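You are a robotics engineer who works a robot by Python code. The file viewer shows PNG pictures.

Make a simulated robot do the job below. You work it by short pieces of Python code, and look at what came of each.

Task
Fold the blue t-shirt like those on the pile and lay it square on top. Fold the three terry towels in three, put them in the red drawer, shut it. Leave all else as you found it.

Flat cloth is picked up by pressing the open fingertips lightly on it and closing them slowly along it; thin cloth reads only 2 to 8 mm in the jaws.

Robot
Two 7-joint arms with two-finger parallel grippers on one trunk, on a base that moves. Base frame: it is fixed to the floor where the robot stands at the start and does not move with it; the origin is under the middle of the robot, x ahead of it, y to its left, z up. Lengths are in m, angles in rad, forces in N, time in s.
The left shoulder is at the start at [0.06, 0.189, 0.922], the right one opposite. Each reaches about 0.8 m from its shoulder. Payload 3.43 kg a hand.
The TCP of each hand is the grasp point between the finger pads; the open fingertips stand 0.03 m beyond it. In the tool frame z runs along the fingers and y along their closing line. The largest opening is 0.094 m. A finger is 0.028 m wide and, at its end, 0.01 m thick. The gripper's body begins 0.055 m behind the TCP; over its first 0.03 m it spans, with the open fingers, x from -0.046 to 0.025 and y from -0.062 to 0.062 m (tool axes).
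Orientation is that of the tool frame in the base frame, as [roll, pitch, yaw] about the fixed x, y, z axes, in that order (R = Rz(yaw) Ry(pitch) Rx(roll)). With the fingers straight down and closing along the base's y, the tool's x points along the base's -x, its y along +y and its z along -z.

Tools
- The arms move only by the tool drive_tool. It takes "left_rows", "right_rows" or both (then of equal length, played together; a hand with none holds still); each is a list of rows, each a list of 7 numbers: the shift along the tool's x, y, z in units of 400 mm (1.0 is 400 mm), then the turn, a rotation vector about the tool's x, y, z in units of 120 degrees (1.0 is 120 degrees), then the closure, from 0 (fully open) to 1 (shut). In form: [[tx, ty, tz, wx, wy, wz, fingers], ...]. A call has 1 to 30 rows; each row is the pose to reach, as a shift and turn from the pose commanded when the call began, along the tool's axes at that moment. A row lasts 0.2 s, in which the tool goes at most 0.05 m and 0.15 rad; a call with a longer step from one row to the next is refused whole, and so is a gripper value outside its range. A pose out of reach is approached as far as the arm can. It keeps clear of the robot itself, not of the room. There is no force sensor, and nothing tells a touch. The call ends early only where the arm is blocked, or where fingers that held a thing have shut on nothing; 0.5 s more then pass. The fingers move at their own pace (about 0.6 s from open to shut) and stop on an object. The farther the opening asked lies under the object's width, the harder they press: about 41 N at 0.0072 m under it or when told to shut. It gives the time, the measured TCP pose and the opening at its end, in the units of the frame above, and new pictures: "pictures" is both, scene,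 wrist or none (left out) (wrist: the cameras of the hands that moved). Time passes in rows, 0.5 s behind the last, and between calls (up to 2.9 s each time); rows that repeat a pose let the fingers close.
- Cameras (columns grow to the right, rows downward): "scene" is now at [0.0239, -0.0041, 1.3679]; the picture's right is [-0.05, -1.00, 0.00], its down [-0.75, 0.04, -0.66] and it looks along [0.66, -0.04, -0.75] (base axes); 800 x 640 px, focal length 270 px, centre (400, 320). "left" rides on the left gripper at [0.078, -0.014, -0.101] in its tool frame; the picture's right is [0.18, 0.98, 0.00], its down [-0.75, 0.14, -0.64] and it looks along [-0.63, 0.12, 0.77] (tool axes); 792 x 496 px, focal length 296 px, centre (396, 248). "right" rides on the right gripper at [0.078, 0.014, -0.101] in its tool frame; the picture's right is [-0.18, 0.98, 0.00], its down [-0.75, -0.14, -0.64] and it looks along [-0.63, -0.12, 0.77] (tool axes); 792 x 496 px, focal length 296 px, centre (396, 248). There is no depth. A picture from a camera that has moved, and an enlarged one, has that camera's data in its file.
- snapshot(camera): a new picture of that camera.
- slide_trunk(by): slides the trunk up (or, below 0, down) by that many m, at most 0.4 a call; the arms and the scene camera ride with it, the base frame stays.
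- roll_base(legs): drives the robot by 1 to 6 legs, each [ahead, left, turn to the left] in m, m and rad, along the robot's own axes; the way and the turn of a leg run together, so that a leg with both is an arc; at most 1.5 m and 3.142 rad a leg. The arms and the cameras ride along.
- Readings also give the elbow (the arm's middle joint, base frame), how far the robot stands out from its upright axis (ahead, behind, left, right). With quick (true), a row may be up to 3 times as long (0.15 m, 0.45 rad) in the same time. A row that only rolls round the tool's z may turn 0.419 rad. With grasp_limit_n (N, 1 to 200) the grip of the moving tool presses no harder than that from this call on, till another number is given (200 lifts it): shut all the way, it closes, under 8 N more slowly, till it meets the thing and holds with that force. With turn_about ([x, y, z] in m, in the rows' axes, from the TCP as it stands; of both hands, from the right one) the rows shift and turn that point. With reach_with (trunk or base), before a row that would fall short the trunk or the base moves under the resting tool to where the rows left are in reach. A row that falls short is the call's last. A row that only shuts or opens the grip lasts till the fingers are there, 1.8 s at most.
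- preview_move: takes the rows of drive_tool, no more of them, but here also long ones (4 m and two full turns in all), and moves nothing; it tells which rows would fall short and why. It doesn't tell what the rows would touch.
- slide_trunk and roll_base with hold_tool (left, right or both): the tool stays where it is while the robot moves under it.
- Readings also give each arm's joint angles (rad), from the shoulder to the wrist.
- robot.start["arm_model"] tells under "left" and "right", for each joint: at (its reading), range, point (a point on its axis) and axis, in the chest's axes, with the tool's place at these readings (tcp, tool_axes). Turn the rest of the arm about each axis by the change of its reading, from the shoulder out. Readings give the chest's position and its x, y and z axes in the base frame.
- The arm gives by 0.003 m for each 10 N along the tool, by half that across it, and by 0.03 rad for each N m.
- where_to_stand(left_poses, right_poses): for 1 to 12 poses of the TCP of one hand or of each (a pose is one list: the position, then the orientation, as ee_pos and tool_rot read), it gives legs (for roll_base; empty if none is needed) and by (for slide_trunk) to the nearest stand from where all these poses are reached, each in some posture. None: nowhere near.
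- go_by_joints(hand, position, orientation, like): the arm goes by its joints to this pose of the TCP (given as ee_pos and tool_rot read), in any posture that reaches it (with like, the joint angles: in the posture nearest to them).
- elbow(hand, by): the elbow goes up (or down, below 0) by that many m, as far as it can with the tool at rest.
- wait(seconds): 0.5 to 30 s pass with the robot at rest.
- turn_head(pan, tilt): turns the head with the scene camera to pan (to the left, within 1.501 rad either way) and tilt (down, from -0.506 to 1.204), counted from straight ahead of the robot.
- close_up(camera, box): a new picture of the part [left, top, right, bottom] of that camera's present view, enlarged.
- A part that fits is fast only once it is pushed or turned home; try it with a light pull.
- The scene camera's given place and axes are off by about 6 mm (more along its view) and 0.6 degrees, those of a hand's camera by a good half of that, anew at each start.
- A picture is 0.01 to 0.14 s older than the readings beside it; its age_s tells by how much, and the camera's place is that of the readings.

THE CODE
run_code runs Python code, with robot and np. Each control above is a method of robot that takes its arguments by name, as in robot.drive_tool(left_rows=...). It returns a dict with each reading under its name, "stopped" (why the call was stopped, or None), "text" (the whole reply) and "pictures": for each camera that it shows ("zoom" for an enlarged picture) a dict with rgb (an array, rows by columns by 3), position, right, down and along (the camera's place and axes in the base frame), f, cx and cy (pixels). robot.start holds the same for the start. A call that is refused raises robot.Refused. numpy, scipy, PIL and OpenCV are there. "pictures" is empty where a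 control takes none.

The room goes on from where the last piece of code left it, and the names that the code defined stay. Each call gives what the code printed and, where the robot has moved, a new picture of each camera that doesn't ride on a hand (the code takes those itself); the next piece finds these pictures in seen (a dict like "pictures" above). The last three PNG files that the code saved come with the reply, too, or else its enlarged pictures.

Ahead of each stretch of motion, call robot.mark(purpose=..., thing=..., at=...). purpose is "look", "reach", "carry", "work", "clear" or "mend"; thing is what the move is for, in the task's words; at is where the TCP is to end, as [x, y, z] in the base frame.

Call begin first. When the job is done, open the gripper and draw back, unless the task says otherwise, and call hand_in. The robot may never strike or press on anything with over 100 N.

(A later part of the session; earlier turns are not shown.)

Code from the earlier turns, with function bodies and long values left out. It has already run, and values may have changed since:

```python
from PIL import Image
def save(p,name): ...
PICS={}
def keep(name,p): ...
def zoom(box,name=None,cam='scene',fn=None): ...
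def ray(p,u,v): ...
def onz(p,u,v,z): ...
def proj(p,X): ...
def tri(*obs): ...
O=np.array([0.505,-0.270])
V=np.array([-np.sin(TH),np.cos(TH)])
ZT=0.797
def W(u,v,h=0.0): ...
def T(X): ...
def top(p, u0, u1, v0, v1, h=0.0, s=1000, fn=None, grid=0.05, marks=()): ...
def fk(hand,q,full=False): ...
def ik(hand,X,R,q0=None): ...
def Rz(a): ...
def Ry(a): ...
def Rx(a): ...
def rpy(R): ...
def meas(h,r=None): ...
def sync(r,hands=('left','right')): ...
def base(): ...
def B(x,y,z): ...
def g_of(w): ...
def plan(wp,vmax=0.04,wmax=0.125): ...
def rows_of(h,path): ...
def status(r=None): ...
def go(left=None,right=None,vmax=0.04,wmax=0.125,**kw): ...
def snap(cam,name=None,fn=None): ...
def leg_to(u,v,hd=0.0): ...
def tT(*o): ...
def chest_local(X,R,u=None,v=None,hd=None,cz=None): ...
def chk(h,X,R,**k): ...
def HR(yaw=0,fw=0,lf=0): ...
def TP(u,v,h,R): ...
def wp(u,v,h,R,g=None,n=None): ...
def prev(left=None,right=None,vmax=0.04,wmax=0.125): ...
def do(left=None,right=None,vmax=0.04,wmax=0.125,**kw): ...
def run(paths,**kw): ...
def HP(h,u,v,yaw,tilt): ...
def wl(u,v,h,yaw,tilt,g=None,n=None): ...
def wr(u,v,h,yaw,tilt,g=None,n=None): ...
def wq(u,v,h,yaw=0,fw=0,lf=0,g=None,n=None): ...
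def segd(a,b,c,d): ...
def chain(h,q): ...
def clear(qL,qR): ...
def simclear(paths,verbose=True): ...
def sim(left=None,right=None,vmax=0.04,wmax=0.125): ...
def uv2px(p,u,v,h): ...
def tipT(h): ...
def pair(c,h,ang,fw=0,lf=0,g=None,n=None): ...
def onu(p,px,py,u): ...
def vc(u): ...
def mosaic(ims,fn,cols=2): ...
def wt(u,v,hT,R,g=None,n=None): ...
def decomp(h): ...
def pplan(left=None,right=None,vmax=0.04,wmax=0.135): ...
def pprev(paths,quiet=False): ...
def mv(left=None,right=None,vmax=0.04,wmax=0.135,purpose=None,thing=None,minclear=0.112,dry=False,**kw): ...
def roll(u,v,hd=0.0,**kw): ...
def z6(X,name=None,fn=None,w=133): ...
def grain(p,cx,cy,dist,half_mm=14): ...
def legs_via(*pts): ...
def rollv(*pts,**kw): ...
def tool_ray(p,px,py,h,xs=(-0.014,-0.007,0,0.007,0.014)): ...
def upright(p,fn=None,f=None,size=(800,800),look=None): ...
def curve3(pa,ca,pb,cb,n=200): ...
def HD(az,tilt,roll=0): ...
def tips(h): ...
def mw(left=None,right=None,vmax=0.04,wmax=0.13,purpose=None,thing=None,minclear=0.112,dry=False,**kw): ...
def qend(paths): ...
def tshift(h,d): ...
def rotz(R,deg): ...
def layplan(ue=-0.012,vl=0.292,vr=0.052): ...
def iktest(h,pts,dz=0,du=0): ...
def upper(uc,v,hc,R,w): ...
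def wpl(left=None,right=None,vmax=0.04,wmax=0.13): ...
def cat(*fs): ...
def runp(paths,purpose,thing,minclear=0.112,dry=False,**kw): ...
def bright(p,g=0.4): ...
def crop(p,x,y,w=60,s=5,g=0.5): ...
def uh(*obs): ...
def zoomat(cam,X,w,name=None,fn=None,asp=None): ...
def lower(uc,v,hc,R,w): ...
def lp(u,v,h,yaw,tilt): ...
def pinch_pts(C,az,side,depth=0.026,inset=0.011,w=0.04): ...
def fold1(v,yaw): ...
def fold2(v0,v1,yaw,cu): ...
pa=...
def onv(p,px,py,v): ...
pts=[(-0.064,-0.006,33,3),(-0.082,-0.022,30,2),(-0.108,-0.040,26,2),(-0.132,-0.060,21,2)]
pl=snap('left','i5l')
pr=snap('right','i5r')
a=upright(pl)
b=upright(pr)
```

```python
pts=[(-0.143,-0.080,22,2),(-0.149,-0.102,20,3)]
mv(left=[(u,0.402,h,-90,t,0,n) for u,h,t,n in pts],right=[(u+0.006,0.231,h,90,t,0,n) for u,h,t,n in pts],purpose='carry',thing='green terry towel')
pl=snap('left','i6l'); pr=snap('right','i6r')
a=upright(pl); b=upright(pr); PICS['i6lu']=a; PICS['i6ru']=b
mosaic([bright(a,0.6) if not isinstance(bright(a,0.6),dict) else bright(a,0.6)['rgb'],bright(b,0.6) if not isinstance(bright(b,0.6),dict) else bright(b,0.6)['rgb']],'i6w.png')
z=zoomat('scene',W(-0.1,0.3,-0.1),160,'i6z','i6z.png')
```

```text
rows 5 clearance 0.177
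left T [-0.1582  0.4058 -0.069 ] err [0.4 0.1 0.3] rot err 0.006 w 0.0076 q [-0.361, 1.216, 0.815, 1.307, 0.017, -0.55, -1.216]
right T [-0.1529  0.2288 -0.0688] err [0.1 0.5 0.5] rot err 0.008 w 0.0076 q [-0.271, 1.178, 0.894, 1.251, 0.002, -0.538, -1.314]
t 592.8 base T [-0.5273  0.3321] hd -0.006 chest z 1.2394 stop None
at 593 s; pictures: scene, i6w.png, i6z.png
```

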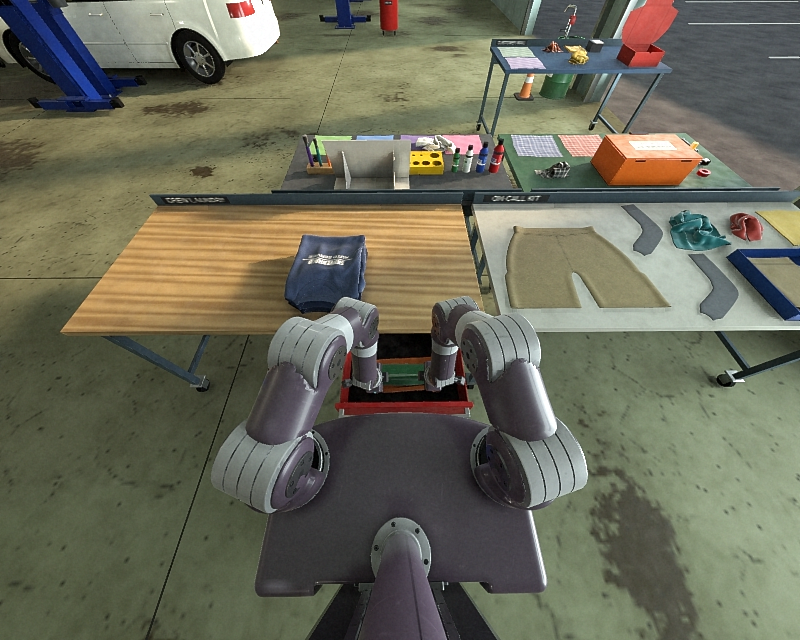

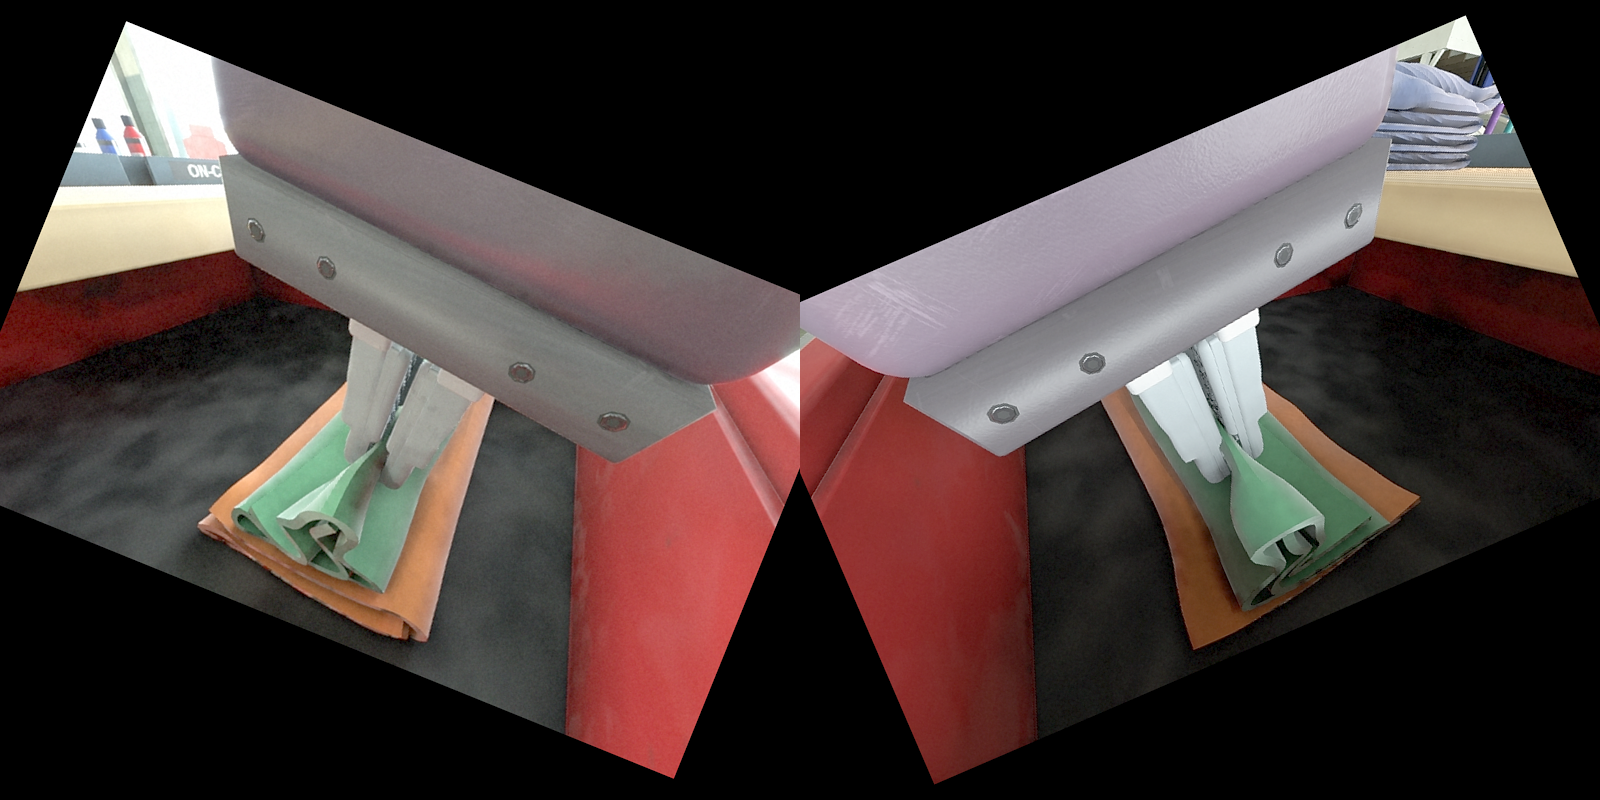

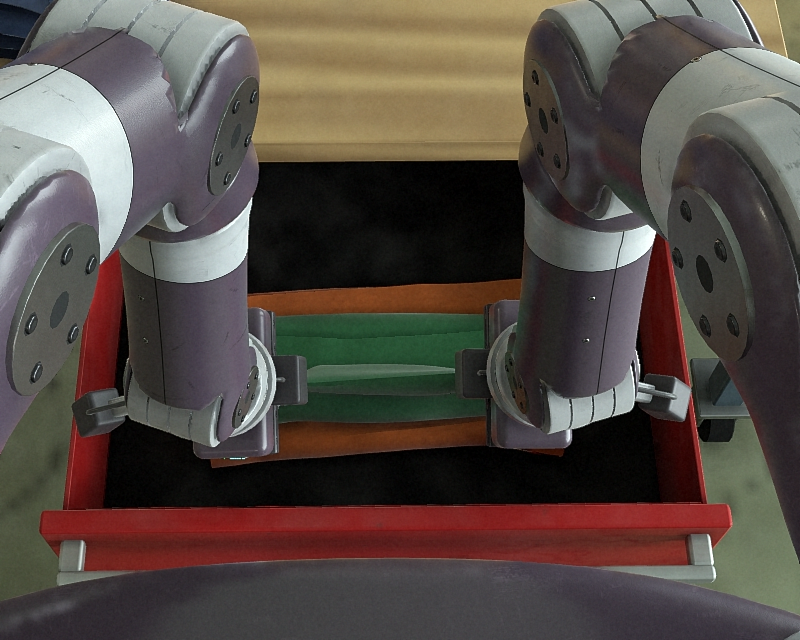

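```python
pts=[(-0.157,-0.082,16,2),(-0.176,-0.082,15,2),(-0.190,-0.089,14,2)]
mv(left=[(u,0.402,h,-90,t,0,n) for u,h,t,n in pts],right=[(u+0.005,0.231,h,90,t,0,n) for u,h,t,n in pts],purpose='mend',thing='green terry towel')
pl=snap('left','i7l'); pr=snap('right','i7r')
a=upright(pl); b=upright(pr); PICS['i7lu']=a; PICS['i7ru']=b
def BR(a,g=0.6):
    x=bright(a,g); return x['rgb'] if isinstance(x,dict) else x
mosaic([BR(a),BR(b)],'i7w.png')
z=zoomat('scene',W(-0.1,0.3,-0.1),160,'i7z','i7z.png')
```

```text
rows 6 clearance 0.176
left T [-0.1964  0.405  -0.0556] err [ 0.3  0.1 -0.2] rot err 0.004 w 0.0076 q [-0.403, 1.134, 0.843, 1.41, 0.0, -0.49, -1.161]
right T [-0.1922  0.2293 -0.0547] err [-0.2  0.5  0.7] rot err 0.002 w 0.0076 q [-0.305, 1.091, 0.929, 1.361, -0.005, -0.483, -1.269]
t 594.9 base T [-0.5273  0.3321] hd -0.006 chest z 1.2393 stop None
at 595 s; pictures: scene, i7w.png, i7z.png
```

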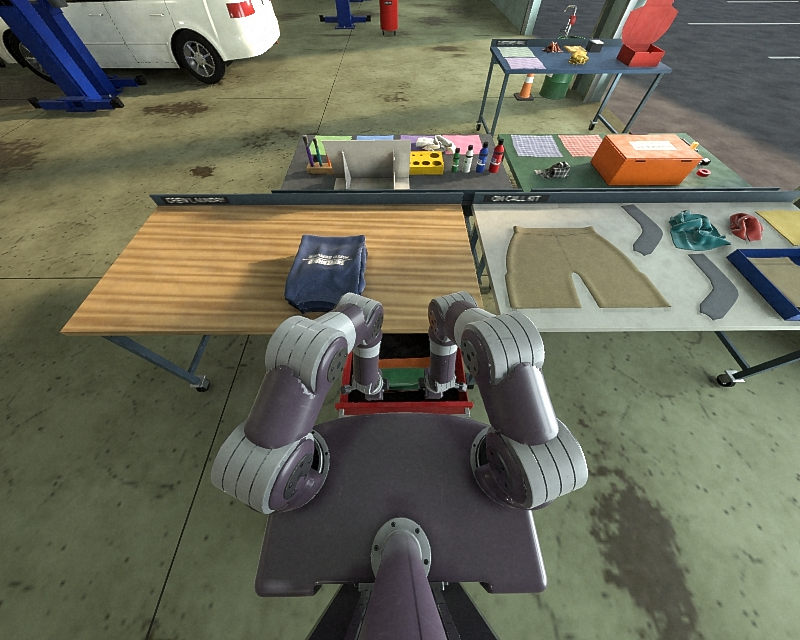

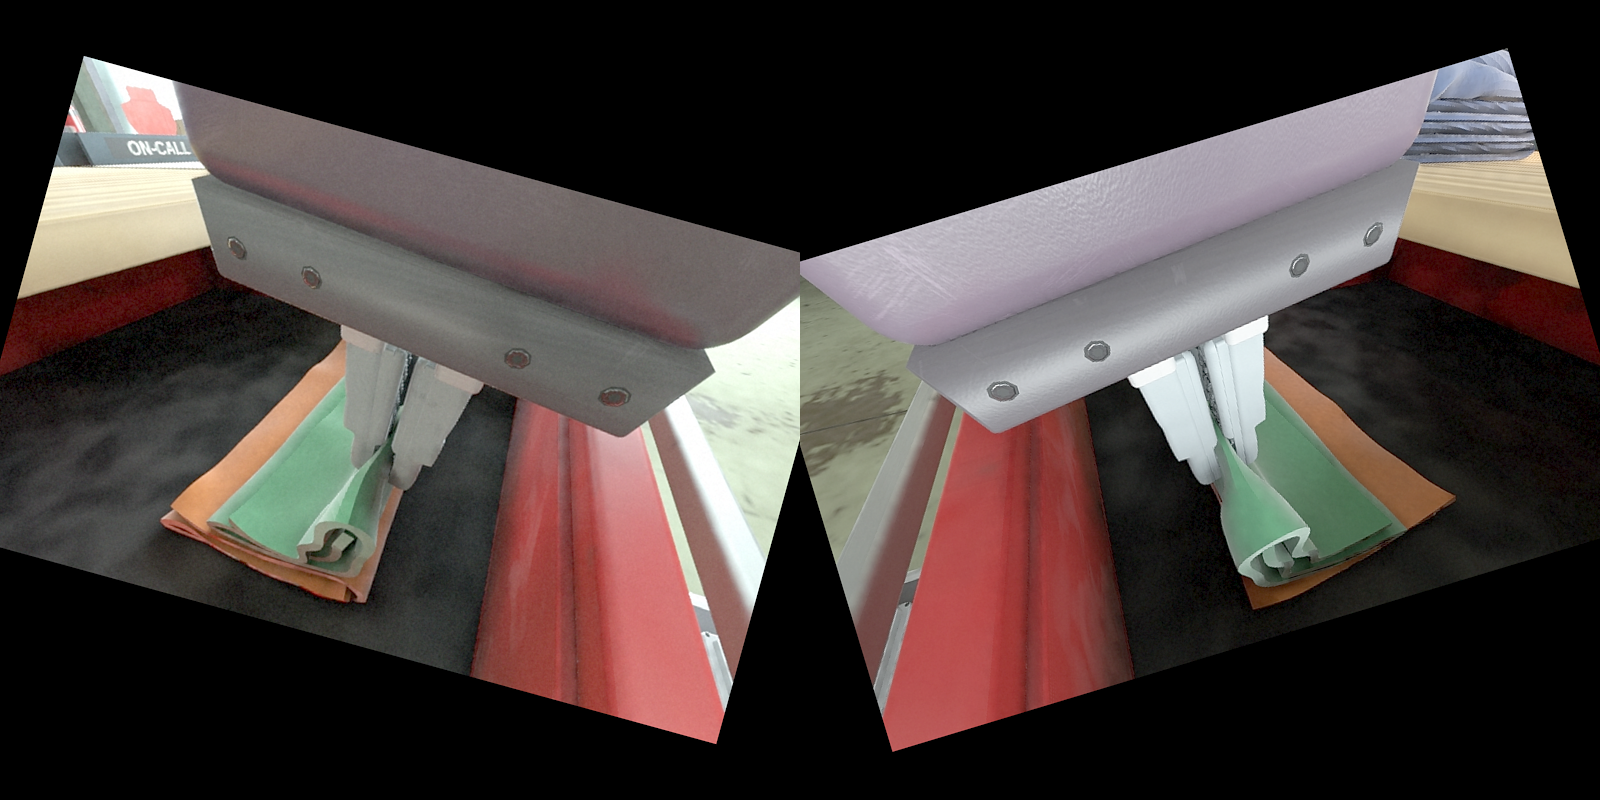

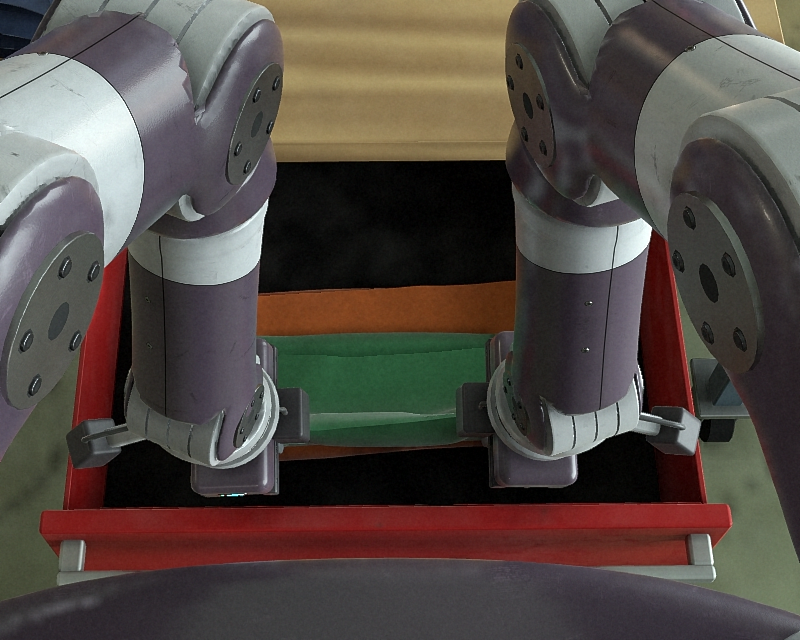

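```python
a=PICS['i7lu']; b=PICS['i7ru']
print([T(onz(a,*p,ZT-0.146))[:2] for p in [(512,420),(472,670)]],[T(onz(b,*p,ZT-0.146))[:2] for p in [(290,420),(332,670)]])
print([onu(a,*p,-0.248) for p in [(573,440),(577,690),(590,450)]],[onu(b,*p,-0.248) for p in [(230,440),(228,690)]])
print('orange far',T(onz(a,172,508,ZT-0.128)),T(onz(a,160,520,ZT-0.138)),T(onz(b,655,497,ZT-0.128)),'near',T(onz(a,364,602,ZT-0.138)),T(onz(b,453,608,ZT-0.135)))
print('green far',T(onz(a,207,520,ZT-0.118)),T(onz(b,606,529,ZT-0.118)))
pts=[(-0.168,-0.055,14,2),(-0.125,-0.012,13,3),(-0.085,0.006,12,2),(-0.064,0.004,12,2)]
mv(left=[(u,0.402,h,-90,t,0,n) for u,h,t,n in pts],right=[(u+0.011,0.231,h,90,t,0,n) for u,h,t,n in pts],purpose='mend',thing='green terry towel')
pl=snap('left','i8l'); pr=snap('right','i8r')
a=upright(pl); b=upright(pr); PICS['i8lu']=a; PICS['i8ru']=b
mosaic([BR(a),BR(b)],'i8w.png')
z=zoomat('scene',W(-0.1,0.3,-0.1),160,'i8z','i8z.png')
```

```text
[array([-0.255 ,  0.2909]), array([-0.2545,  0.4609])] [array([-0.2464,  0.3398]), array([-0.2501,  0.1718])]
[array([-0.248 ,  0.4476, -0.0082]), array([-0.248 ,  0.4819, -0.0109]), array([-0.248 ,  0.4551, -0.0024])] [array([-0.248 ,  0.2014, -0.0204]), array([-0.248 ,  0.1554, -0.0201])]
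orange far [-0.0766  0.4581 -0.128 ] [-0.0672  0.4642 -0.138 ] [-0.0525  0.1698 -0.128 ] near [-0.1993  0.457  -0.138 ] [-0.1904  0.1694 -0.135 ]
green far [-0.1096  0.4583 -0.118 ] [-0.1043  0.1659 -0.118 ]
rows 9 clearance 0.174
left T [-0.0699  0.4036  0.0383] err [ 0.  -0.2  0.5] rot err 0.006 w 0.0076 q [-0.283, 0.948, 0.639, 1.377, -0.082, -0.035, -1.201]
right T [-0.0592  0.2301  0.0388] err [-0.   0.4  1. ] rot err 0.005 w 0.0076 q [-0.215, 0.963, 0.616, 1.365, -0.073, -0.01, -1.293]
t 597.4 base T [-0.5273  0.3321] hd -0.006 chest z 1.2414 stop None
at 599 s; pictures: scene, i8w.png, i8z.png
```

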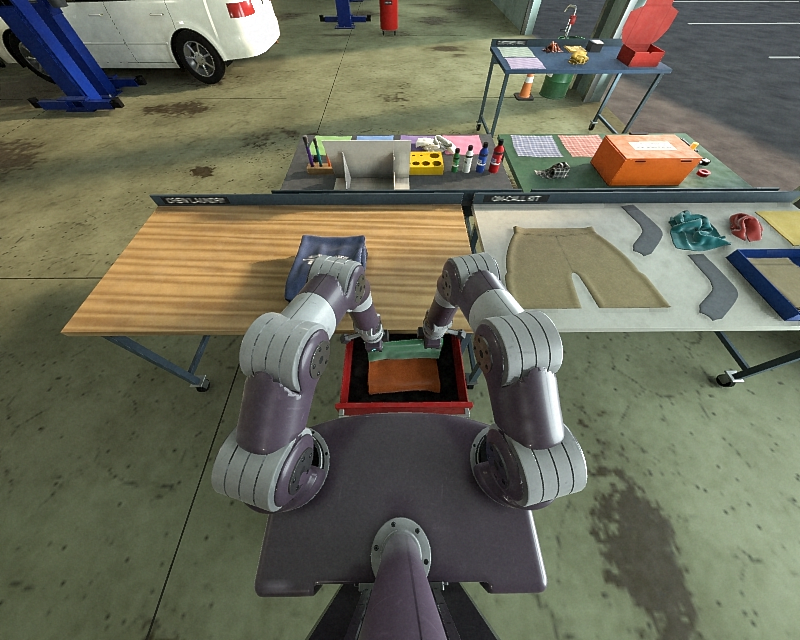

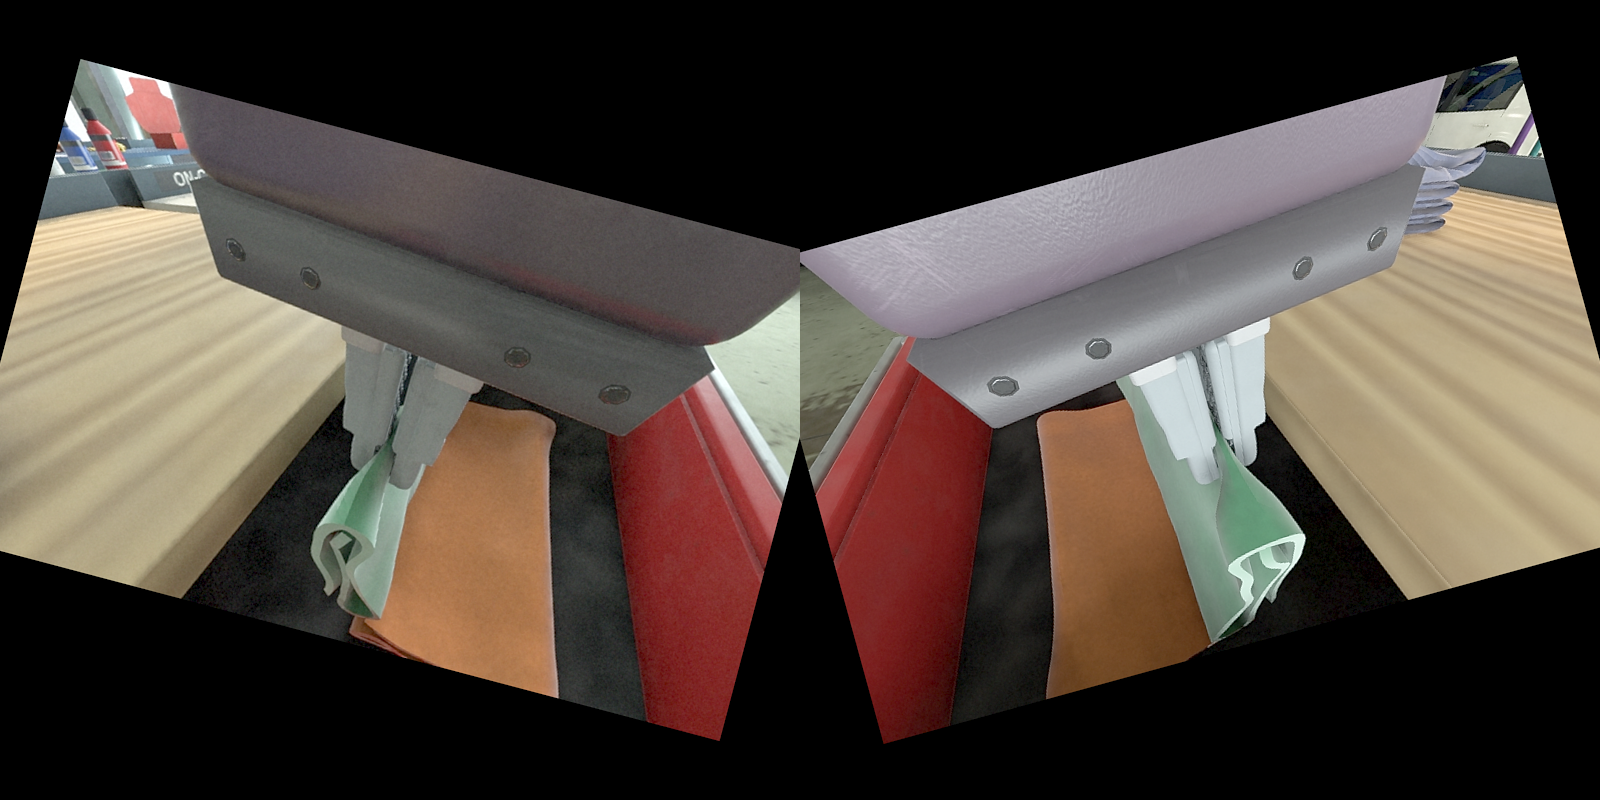

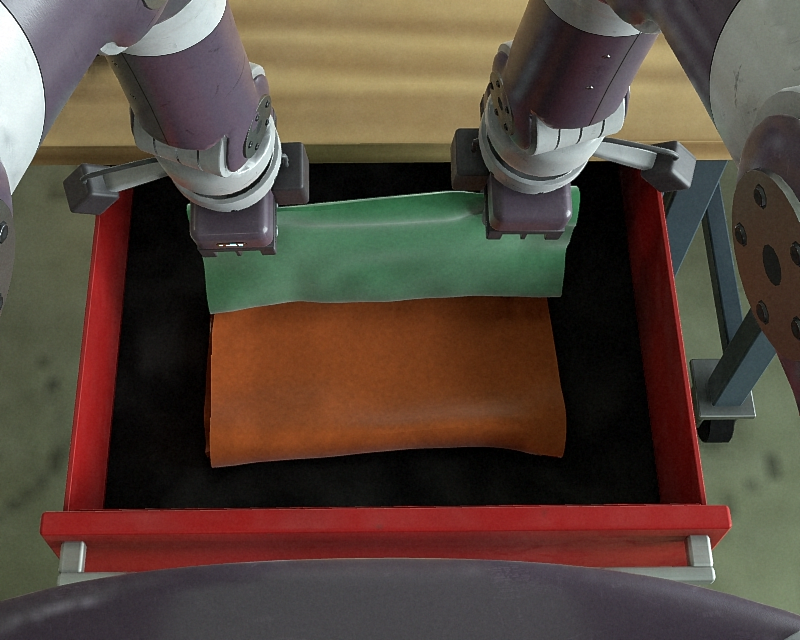

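```python
a=PICS['i8lu']; b=PICS['i8ru']; z=PICS['i8z']
print(tT((a,380,617),(z,211,313)), tT((b,416,643),(z,561,296)))
print('orange far corner',tT((a,352,622),(PICS['i7lu'],172,508)),tT((a,349,633),(PICS['i7lu'],160,520)))
print('orange near corner',tT((PICS['i7lu'],364,602),(z,212,467)),tT((PICS['i7ru'],453,608),(z,563,457)))
print('orange far R',tT((PICS['i7ru'],655,497),(PICS['i6ru'],619,497)),tT((PICS['i7ru'],655,497),(PICS['i1z'],485,441)))
```

```text
(array([-0.0756,  0.4514, -0.1259]), [0.0036, 0.0036]) (array([-0.0709,  0.1712, -0.1181]), [0.0032, 0.0032])
orange far corner (array([-0.0509,  0.4538, -0.1544]), [0.0013, 0.0013]) (array([-0.052 ,  0.4618, -0.1537]), [0.0002, 0.0002])
orange near corner (array([-0.1929,  0.4512, -0.1629]), [0.0017, 0.0017]) (array([-0.182 ,  0.1751, -0.173 ]), [0.0002, 0.0002])
orange far R (array([-0.0421,  0.1716, -0.137 ]), [0.0005, 0.0005]) (array([-0.0376,  0.1759, -0.1447]), [0.0043, 0.0043])
at 599 s; pictures: none, as the robot has not moved
```

```python
pts=[(-0.060,-0.014,12,2),(-0.072,-0.031,12,2),(-0.096,-0.052,13,2),(-0.120,-0.073,15,2),(-0.141,-0.092,17,2),(-0.155,-0.105,18,2)]
mv(left=[(u,0.403,h,-90,t,0,n) for u,h,t,n in pts],right=[(u+0.010,0.232,h,90,t,0,n) for u,h,t,n in pts],purpose='carry',thing='green terry towel')
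pl=snap('left','i9l'); pr=snap('right','i9r')
a=upright(pl); b=upright(pr); PICS['i9lu']=a; PICS['i9ru']=b
mosaic([BR(a),BR(b)],'i9w.png')
z=zoomat('scene',W(-0.1,0.3,-0.1),160,'i9z','i9z.png')
```

```text
rows 12 clearance 0.174
left T [-0.1637  0.4061 -0.072 ] err [-0.  -0.2 -0. ] rot err 0.007 w 0.0076 q [-0.363, 1.216, 0.824, 1.279, 0.014, -0.489, -1.21]
right T [-0.1542  0.2299 -0.0716] err [-0.2  0.4  0.4] rot err 0.006 w 0.0076 q [-0.271, 1.208, 0.845, 1.255, -0.01, -0.478, -1.299]
t 602.6 base T [-0.5273  0.3321] hd -0.006 chest z 1.2414 stop None
at 603 s; pictures: scene, i9w.png, i9z.png
```

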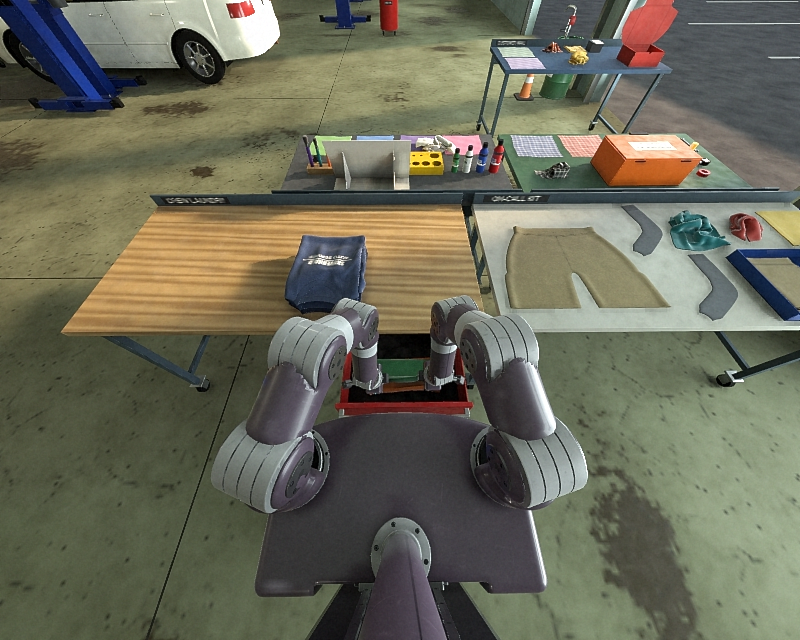

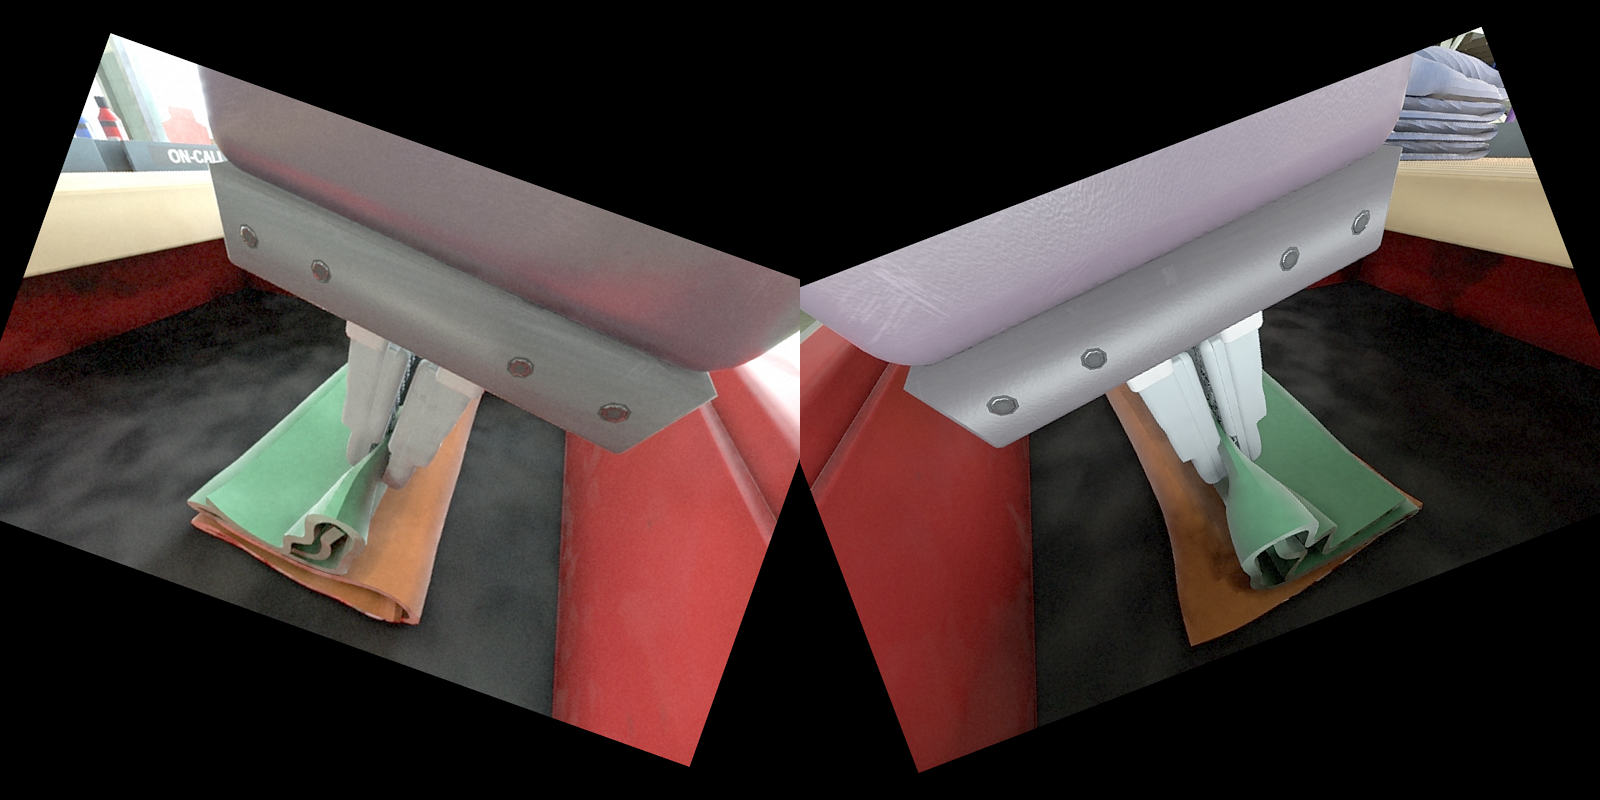

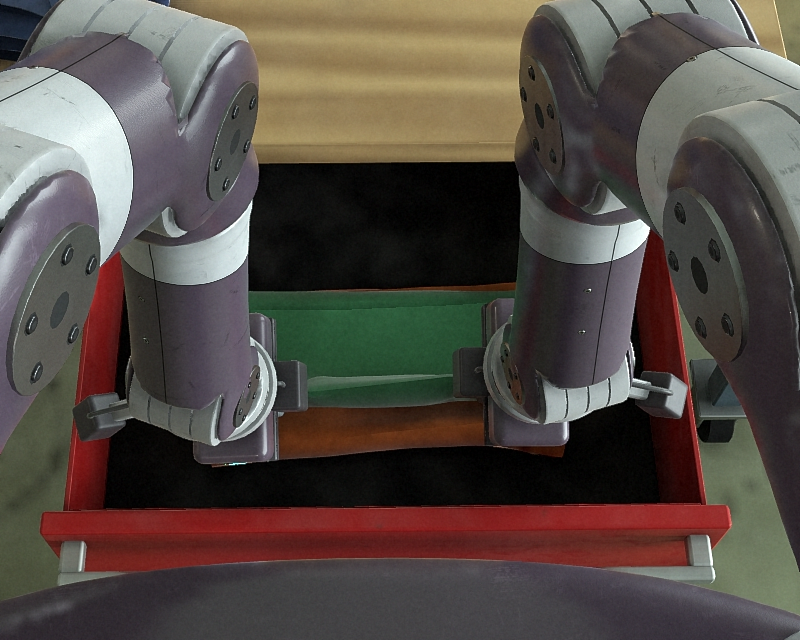

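```python
pts=[(-0.156,-0.105,17,0.036,4),(-0.162,-0.084,14,0.036,2),(-0.174,-0.06,13,0.036,2),(-0.15,0.04,16,0.036,3)]
mv(left=[(u,0.403,h,-90,t,w,n) for u,h,t,w,n in pts],right=[(u+0.006,0.232,h,90,t,w,n) for u,h,t,w,n in pts],purpose='clear',thing='green terry towel')
pl=snap('left','j0l'); pr=snap('right','j0r')
a=upright(pl); b=upright(pr); PICS['j0lu']=a; PICS['j0ru']=b
mosaic([BR(a),BR(b)],'j0w.png')
z=zoomat('scene',W(-0.1,0.3,-0.1),160,'j0z','j0z.png')
```

```text
rows 11 clearance 0.176
left T [-0.1577  0.4054  0.0732] err [-0.1 -0.5 -0.1] rot err 0.004 w 0.0357 q [-0.358, 0.672, 0.84, 1.714, 0.009, -0.37, -1.215]
right T [-0.1517  0.2304  0.0738] err [0.4 0.5 0.5] rot err 0.002 w 0.0357 q [-0.274, 0.656, 0.864, 1.7, 0.0, -0.36, -1.306]
t 605.6 base T [-0.5273  0.3321] hd -0.006 chest z 1.2414 stop None
at 606 s; pictures: scene, j0w.png, j0z.png
```

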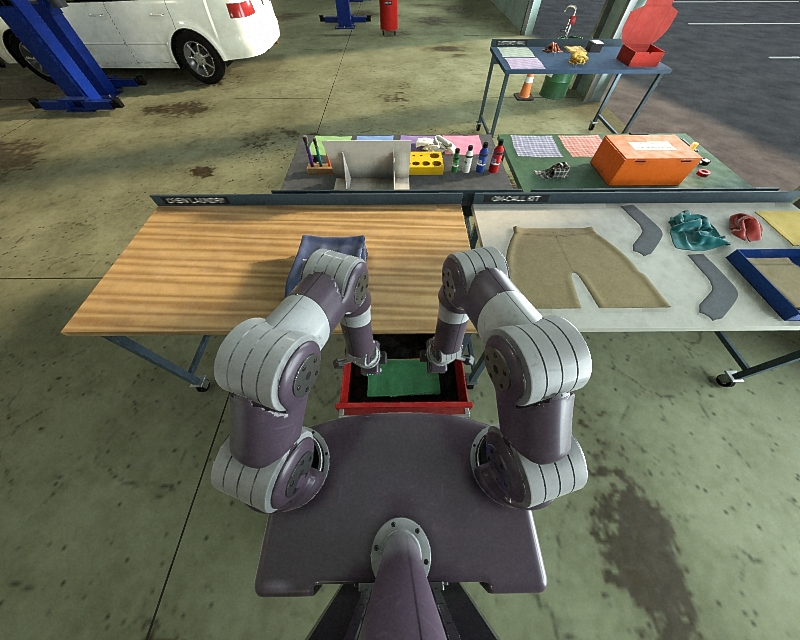

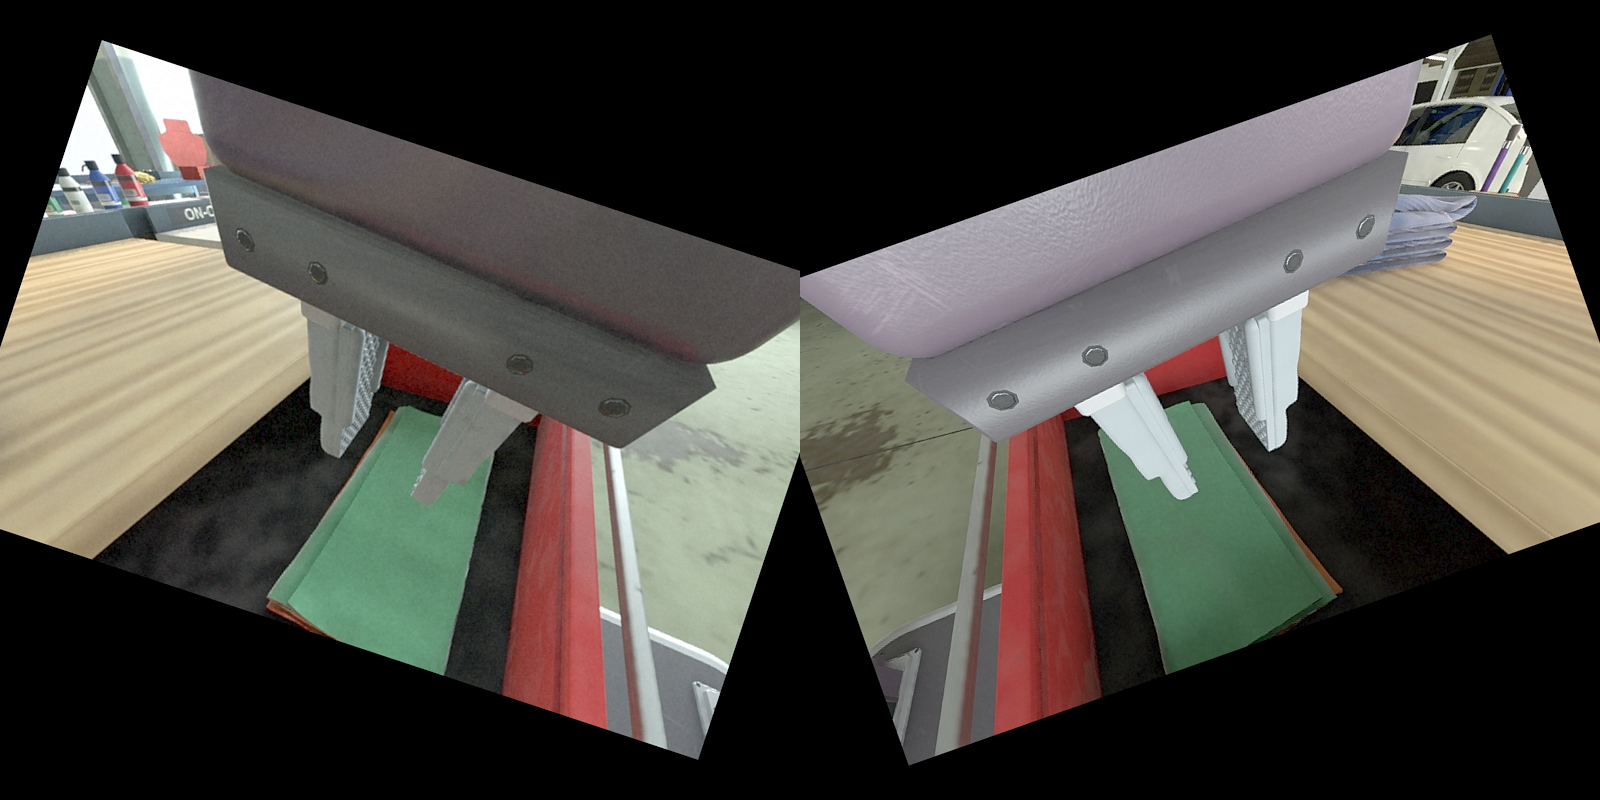

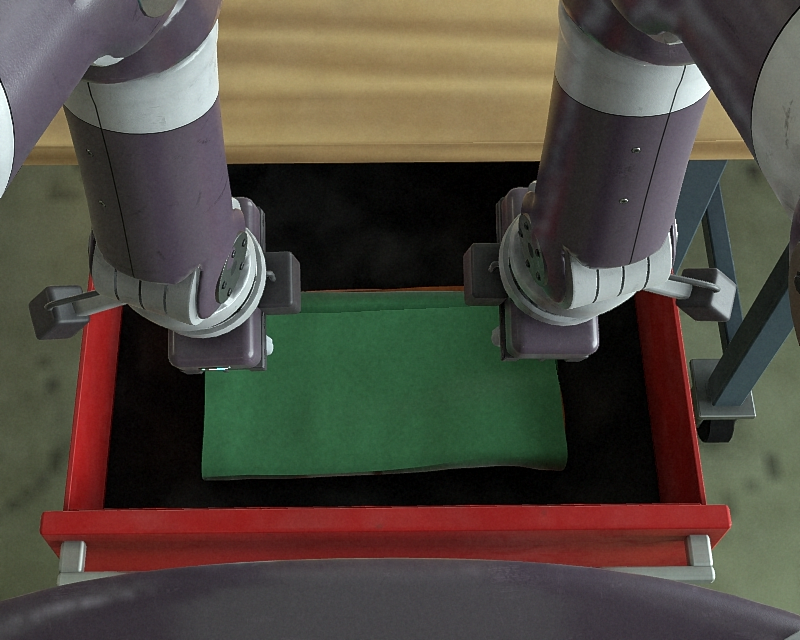

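```python
print(len(PICS),list(PICS)[:80])
p=robot.start['pictures']['scene']; print(p['position'],T(np.array(p['position'])))
Image.fromarray(np.asarray(p['rgb']).astype(np.uint8)).resize((1600,1280),Image.LANCZOS).save('s0.png')
print(robot.start['text'][:1500])
```

```text
321 ['s0', 's0a', 's0b', 's0p', 's0t', 's1', 's1a', 's1b', 's2', 's2a', 's2b', 's2c', 's2d', 's3', 's3a', 'l1', 'r1', 's3p', 's4', 's5', 'l2', 'r2', 's5z', 'l3', 'r3', 'l4', 'r4', 'z', 'z2', 'z3', 'z4', 'pile2', 'sh1', 's6', 's7', 'sh2', 'd1', 'r5', 'd2', 'oc1', 's8', 's9', 'oc2', 'teal', 'red', 'yel', 'teal2', 'l5', 's10', 'or1', 'gr1', 'rz', 's_a', 'r_a', 'z_a', 'r_b', 'z_b', 'rz_b', 'r_c', 'rz_c', 'z_c', 'r_d', 'rz_d', 'z_d', 'z_e', 'r_f', 'rz_f', 'z_f', 'l_f', 'r_g', 'rz_g', 'z_g', 'r_h', 'r_i', 'l_i', 's_i', 'z_i', 'z_j', 'l_k', 's_k']
[ 0.0239 -0.0041  1.3679] [-0.5299  0.1463  0.5709]
time: 0.0
left_ee_pos: [0.5105, 0.2133, 0.8168]
left_tool_rot: [-3.138, -0.009, 3.14]
left_width: 0.0939
left_joint angles: [0.054, 0.506, 0.251, 1.435, 0.002, 0.958, -0.059]
left_elbow: [0.271, 0.1998, 1.1522]
right_ee_pos: [0.3278, -0.1171, 0.8648]
right_tool_rot: [3.14, -0.004, -3.137]
right_width: 0.0939
right_joint angles: [-0.262, -0.065, 0.26, 2.124, 0.003, 0.824, 0.253]
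right_elbow: [0.113, -0.1748, 1.229]
trunk travel left (down, up): [-0.494, 0.496]
robot x, y, heading: [-0.0006, -0.0019, -0.002]
stands out: [0.56, 0.23, 0.28, 0.27]
chest position: [0.0013, 0.0002, 0.9213]
chest axes: [[1.0, 0.0, -0.0014], [0.0, 1.0, -0.0002], [0.0014, 0.0002, 1.0]]
head pan, tilt: [-0.054, 0.848]
at 606 s; pictures: s0.png
```

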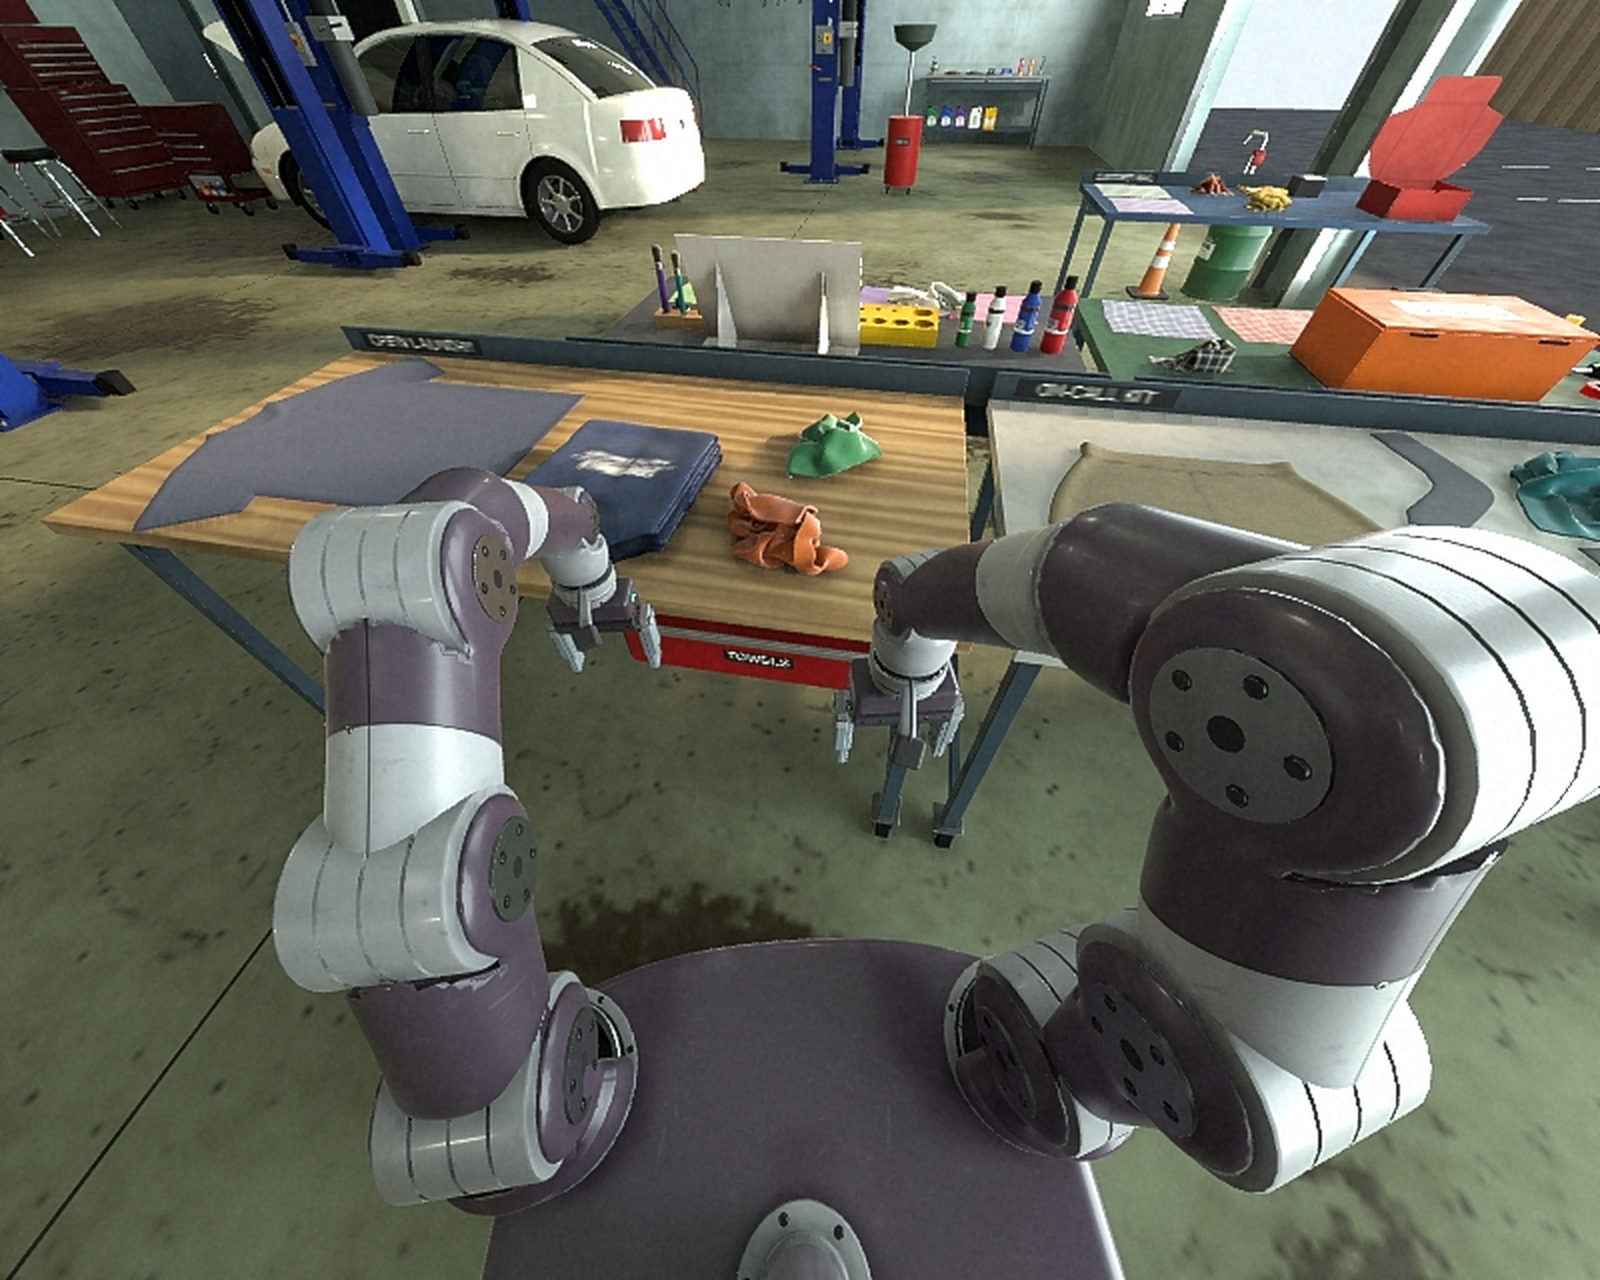

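```python
def rs(p,w=800,h=640):
    return np.asarray(Image.fromarray(np.asarray(p['rgb']).astype(np.uint8)).resize((w,h)))
mosaic([rs(PICS[k]) for k in ['s0a','s0b','s1','s1a']],'m1.png')
mosaic([rs(PICS[k]) for k in ['s1b','s2','s2a','s2b']],'m2.png')
mosaic([rs(PICS[k]) for k in ['s2c','s2d','s3','s3a']],'m3.png')
print(list(PICS)[80:])
```

```text
['z_k', 'lz_k', 'u_k', 'lz_k2', 'l_m', 'u_m', 'lz_m', 's_m', 'z_m', 'lz_n', 's_n', 'z_n', 'r_o', 'u_o', 's_o', 'z_o', 'l_o', 's_p', 'z_p', 'l_p', 'u_p', 'r_p', 'r_q', 'u_q', 's_q', 'z_q', 'r_r', 'rz_r', 'u_r', 'l_r', 's_r', 'z_r', 'r_s', 'u_s', 's_s', 'z_s', 'z_t', 'r_t', 'u_t', 'l_t', 'r_u', 'rz_u', 'u_u', 'z_u', 'r_v', 'u_v', 'rz_v', 'z_v', 'rz_w', 'z_w', 's_x', 'z_x', 'l_x', 'r_x', 'z_y', 'r_y', 's_b', 's_c', 's_d', 's_e', 'r_e', 's_f', 's_g', 'l_h', 's_h', 'z_h', 'lz_h', 'lz_h2', 'lz_j', 'rz_j', 's_j', 'lz_l', 's_l', 'z_l', 'r_m', 'l_n', 'r_n', 'l_q', 'l_s', 's_t', 'lz_t', 'rz_t', 'lz_u', 's_u', 'l_v', 's_v', 'g1', 'gl1', 'ugl1', 'ugr1', 'g2', 'gr2', 'ugr2', 'grb', 'ugrb', 'l_a', 'lz_a', 'gr3', 'ugr3', 'grb3', 'ugrb3', 'lz_b', 'gr4', 'ugr4', 'lz_c', 'g3', 'gr5', 'ugr5', 'lz_d', 'gr6', 'ugr6', 'g4', 'gr7', 'ugr7', 'gl7', 'ugl7', 'g5', 'gr8', 'gz8', 'g6', 'gr9', 'ugr9', 'gl9', 'ugl9', 'g7', 'gr10', 'g8', 'grz11', 'ugr11', 'gl11', 'ugl11', 'grz12', 'gl12', 'ugl12', 'grz13', 'gl13', 'ugl13', 'grz14', 'gl14', 'ugl14', 'g9', 'gl15', 'gr15', 'glz16', 'grz16', 'ugr16', 'g10', 'g11', 'gl17', 'g12', 'gl18', 'g13', 'gl19', 'gr19', 'g14', 'glz20', 'grz20', 'glz21', 'grz21', 'g15', 'gl22', 'gr22', 'g16', 'h0', 'h0z', 'h0l', 'h0r', 'h1z', 'h1l', 'h1r', 'h2z', 'h2l', 'h2r', 'h3z', 'h3l', 'h3r', 'h4z', 'h4l', 'h4r', 'h5l', 'h5r', 'h6l', 'h6r', 'h6z', 'h7z', 'h7l', 'h7r', 'h8z', 'h8l', 'h8r', 'h9z', 'h9l', 'h9r', 'i0l', 'i0r', 'i1z',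 'i1l', 'i1r', 'i2l', 'i2r', 'i2lu', 'i2ru', 'i2z', 'i3l', 'i3r', 'i3z', 'i4l', 'i4r', 'i4lu', 'i4ru', 'i4z', 'i5l', 'i5r', 'i5lu', 'i5ru', 'i5z', 'i6l', 'i6r', 'i6lu', 'i6ru', 'i6z', 'i7l', 'i7r', 'i7lu', 'i7ru', 'i7z', 'i8l', 'i8r', 'i8lu', 'i8ru', 'i8z', 'i9l', 'i9r', 'i9lu', 'i9ru', 'i9z', 'j0l', 'j0r', 'j0lu', 'j0ru', 'j0z']
at 606 s; pictures: m1.png, m2.png, m3.png
```

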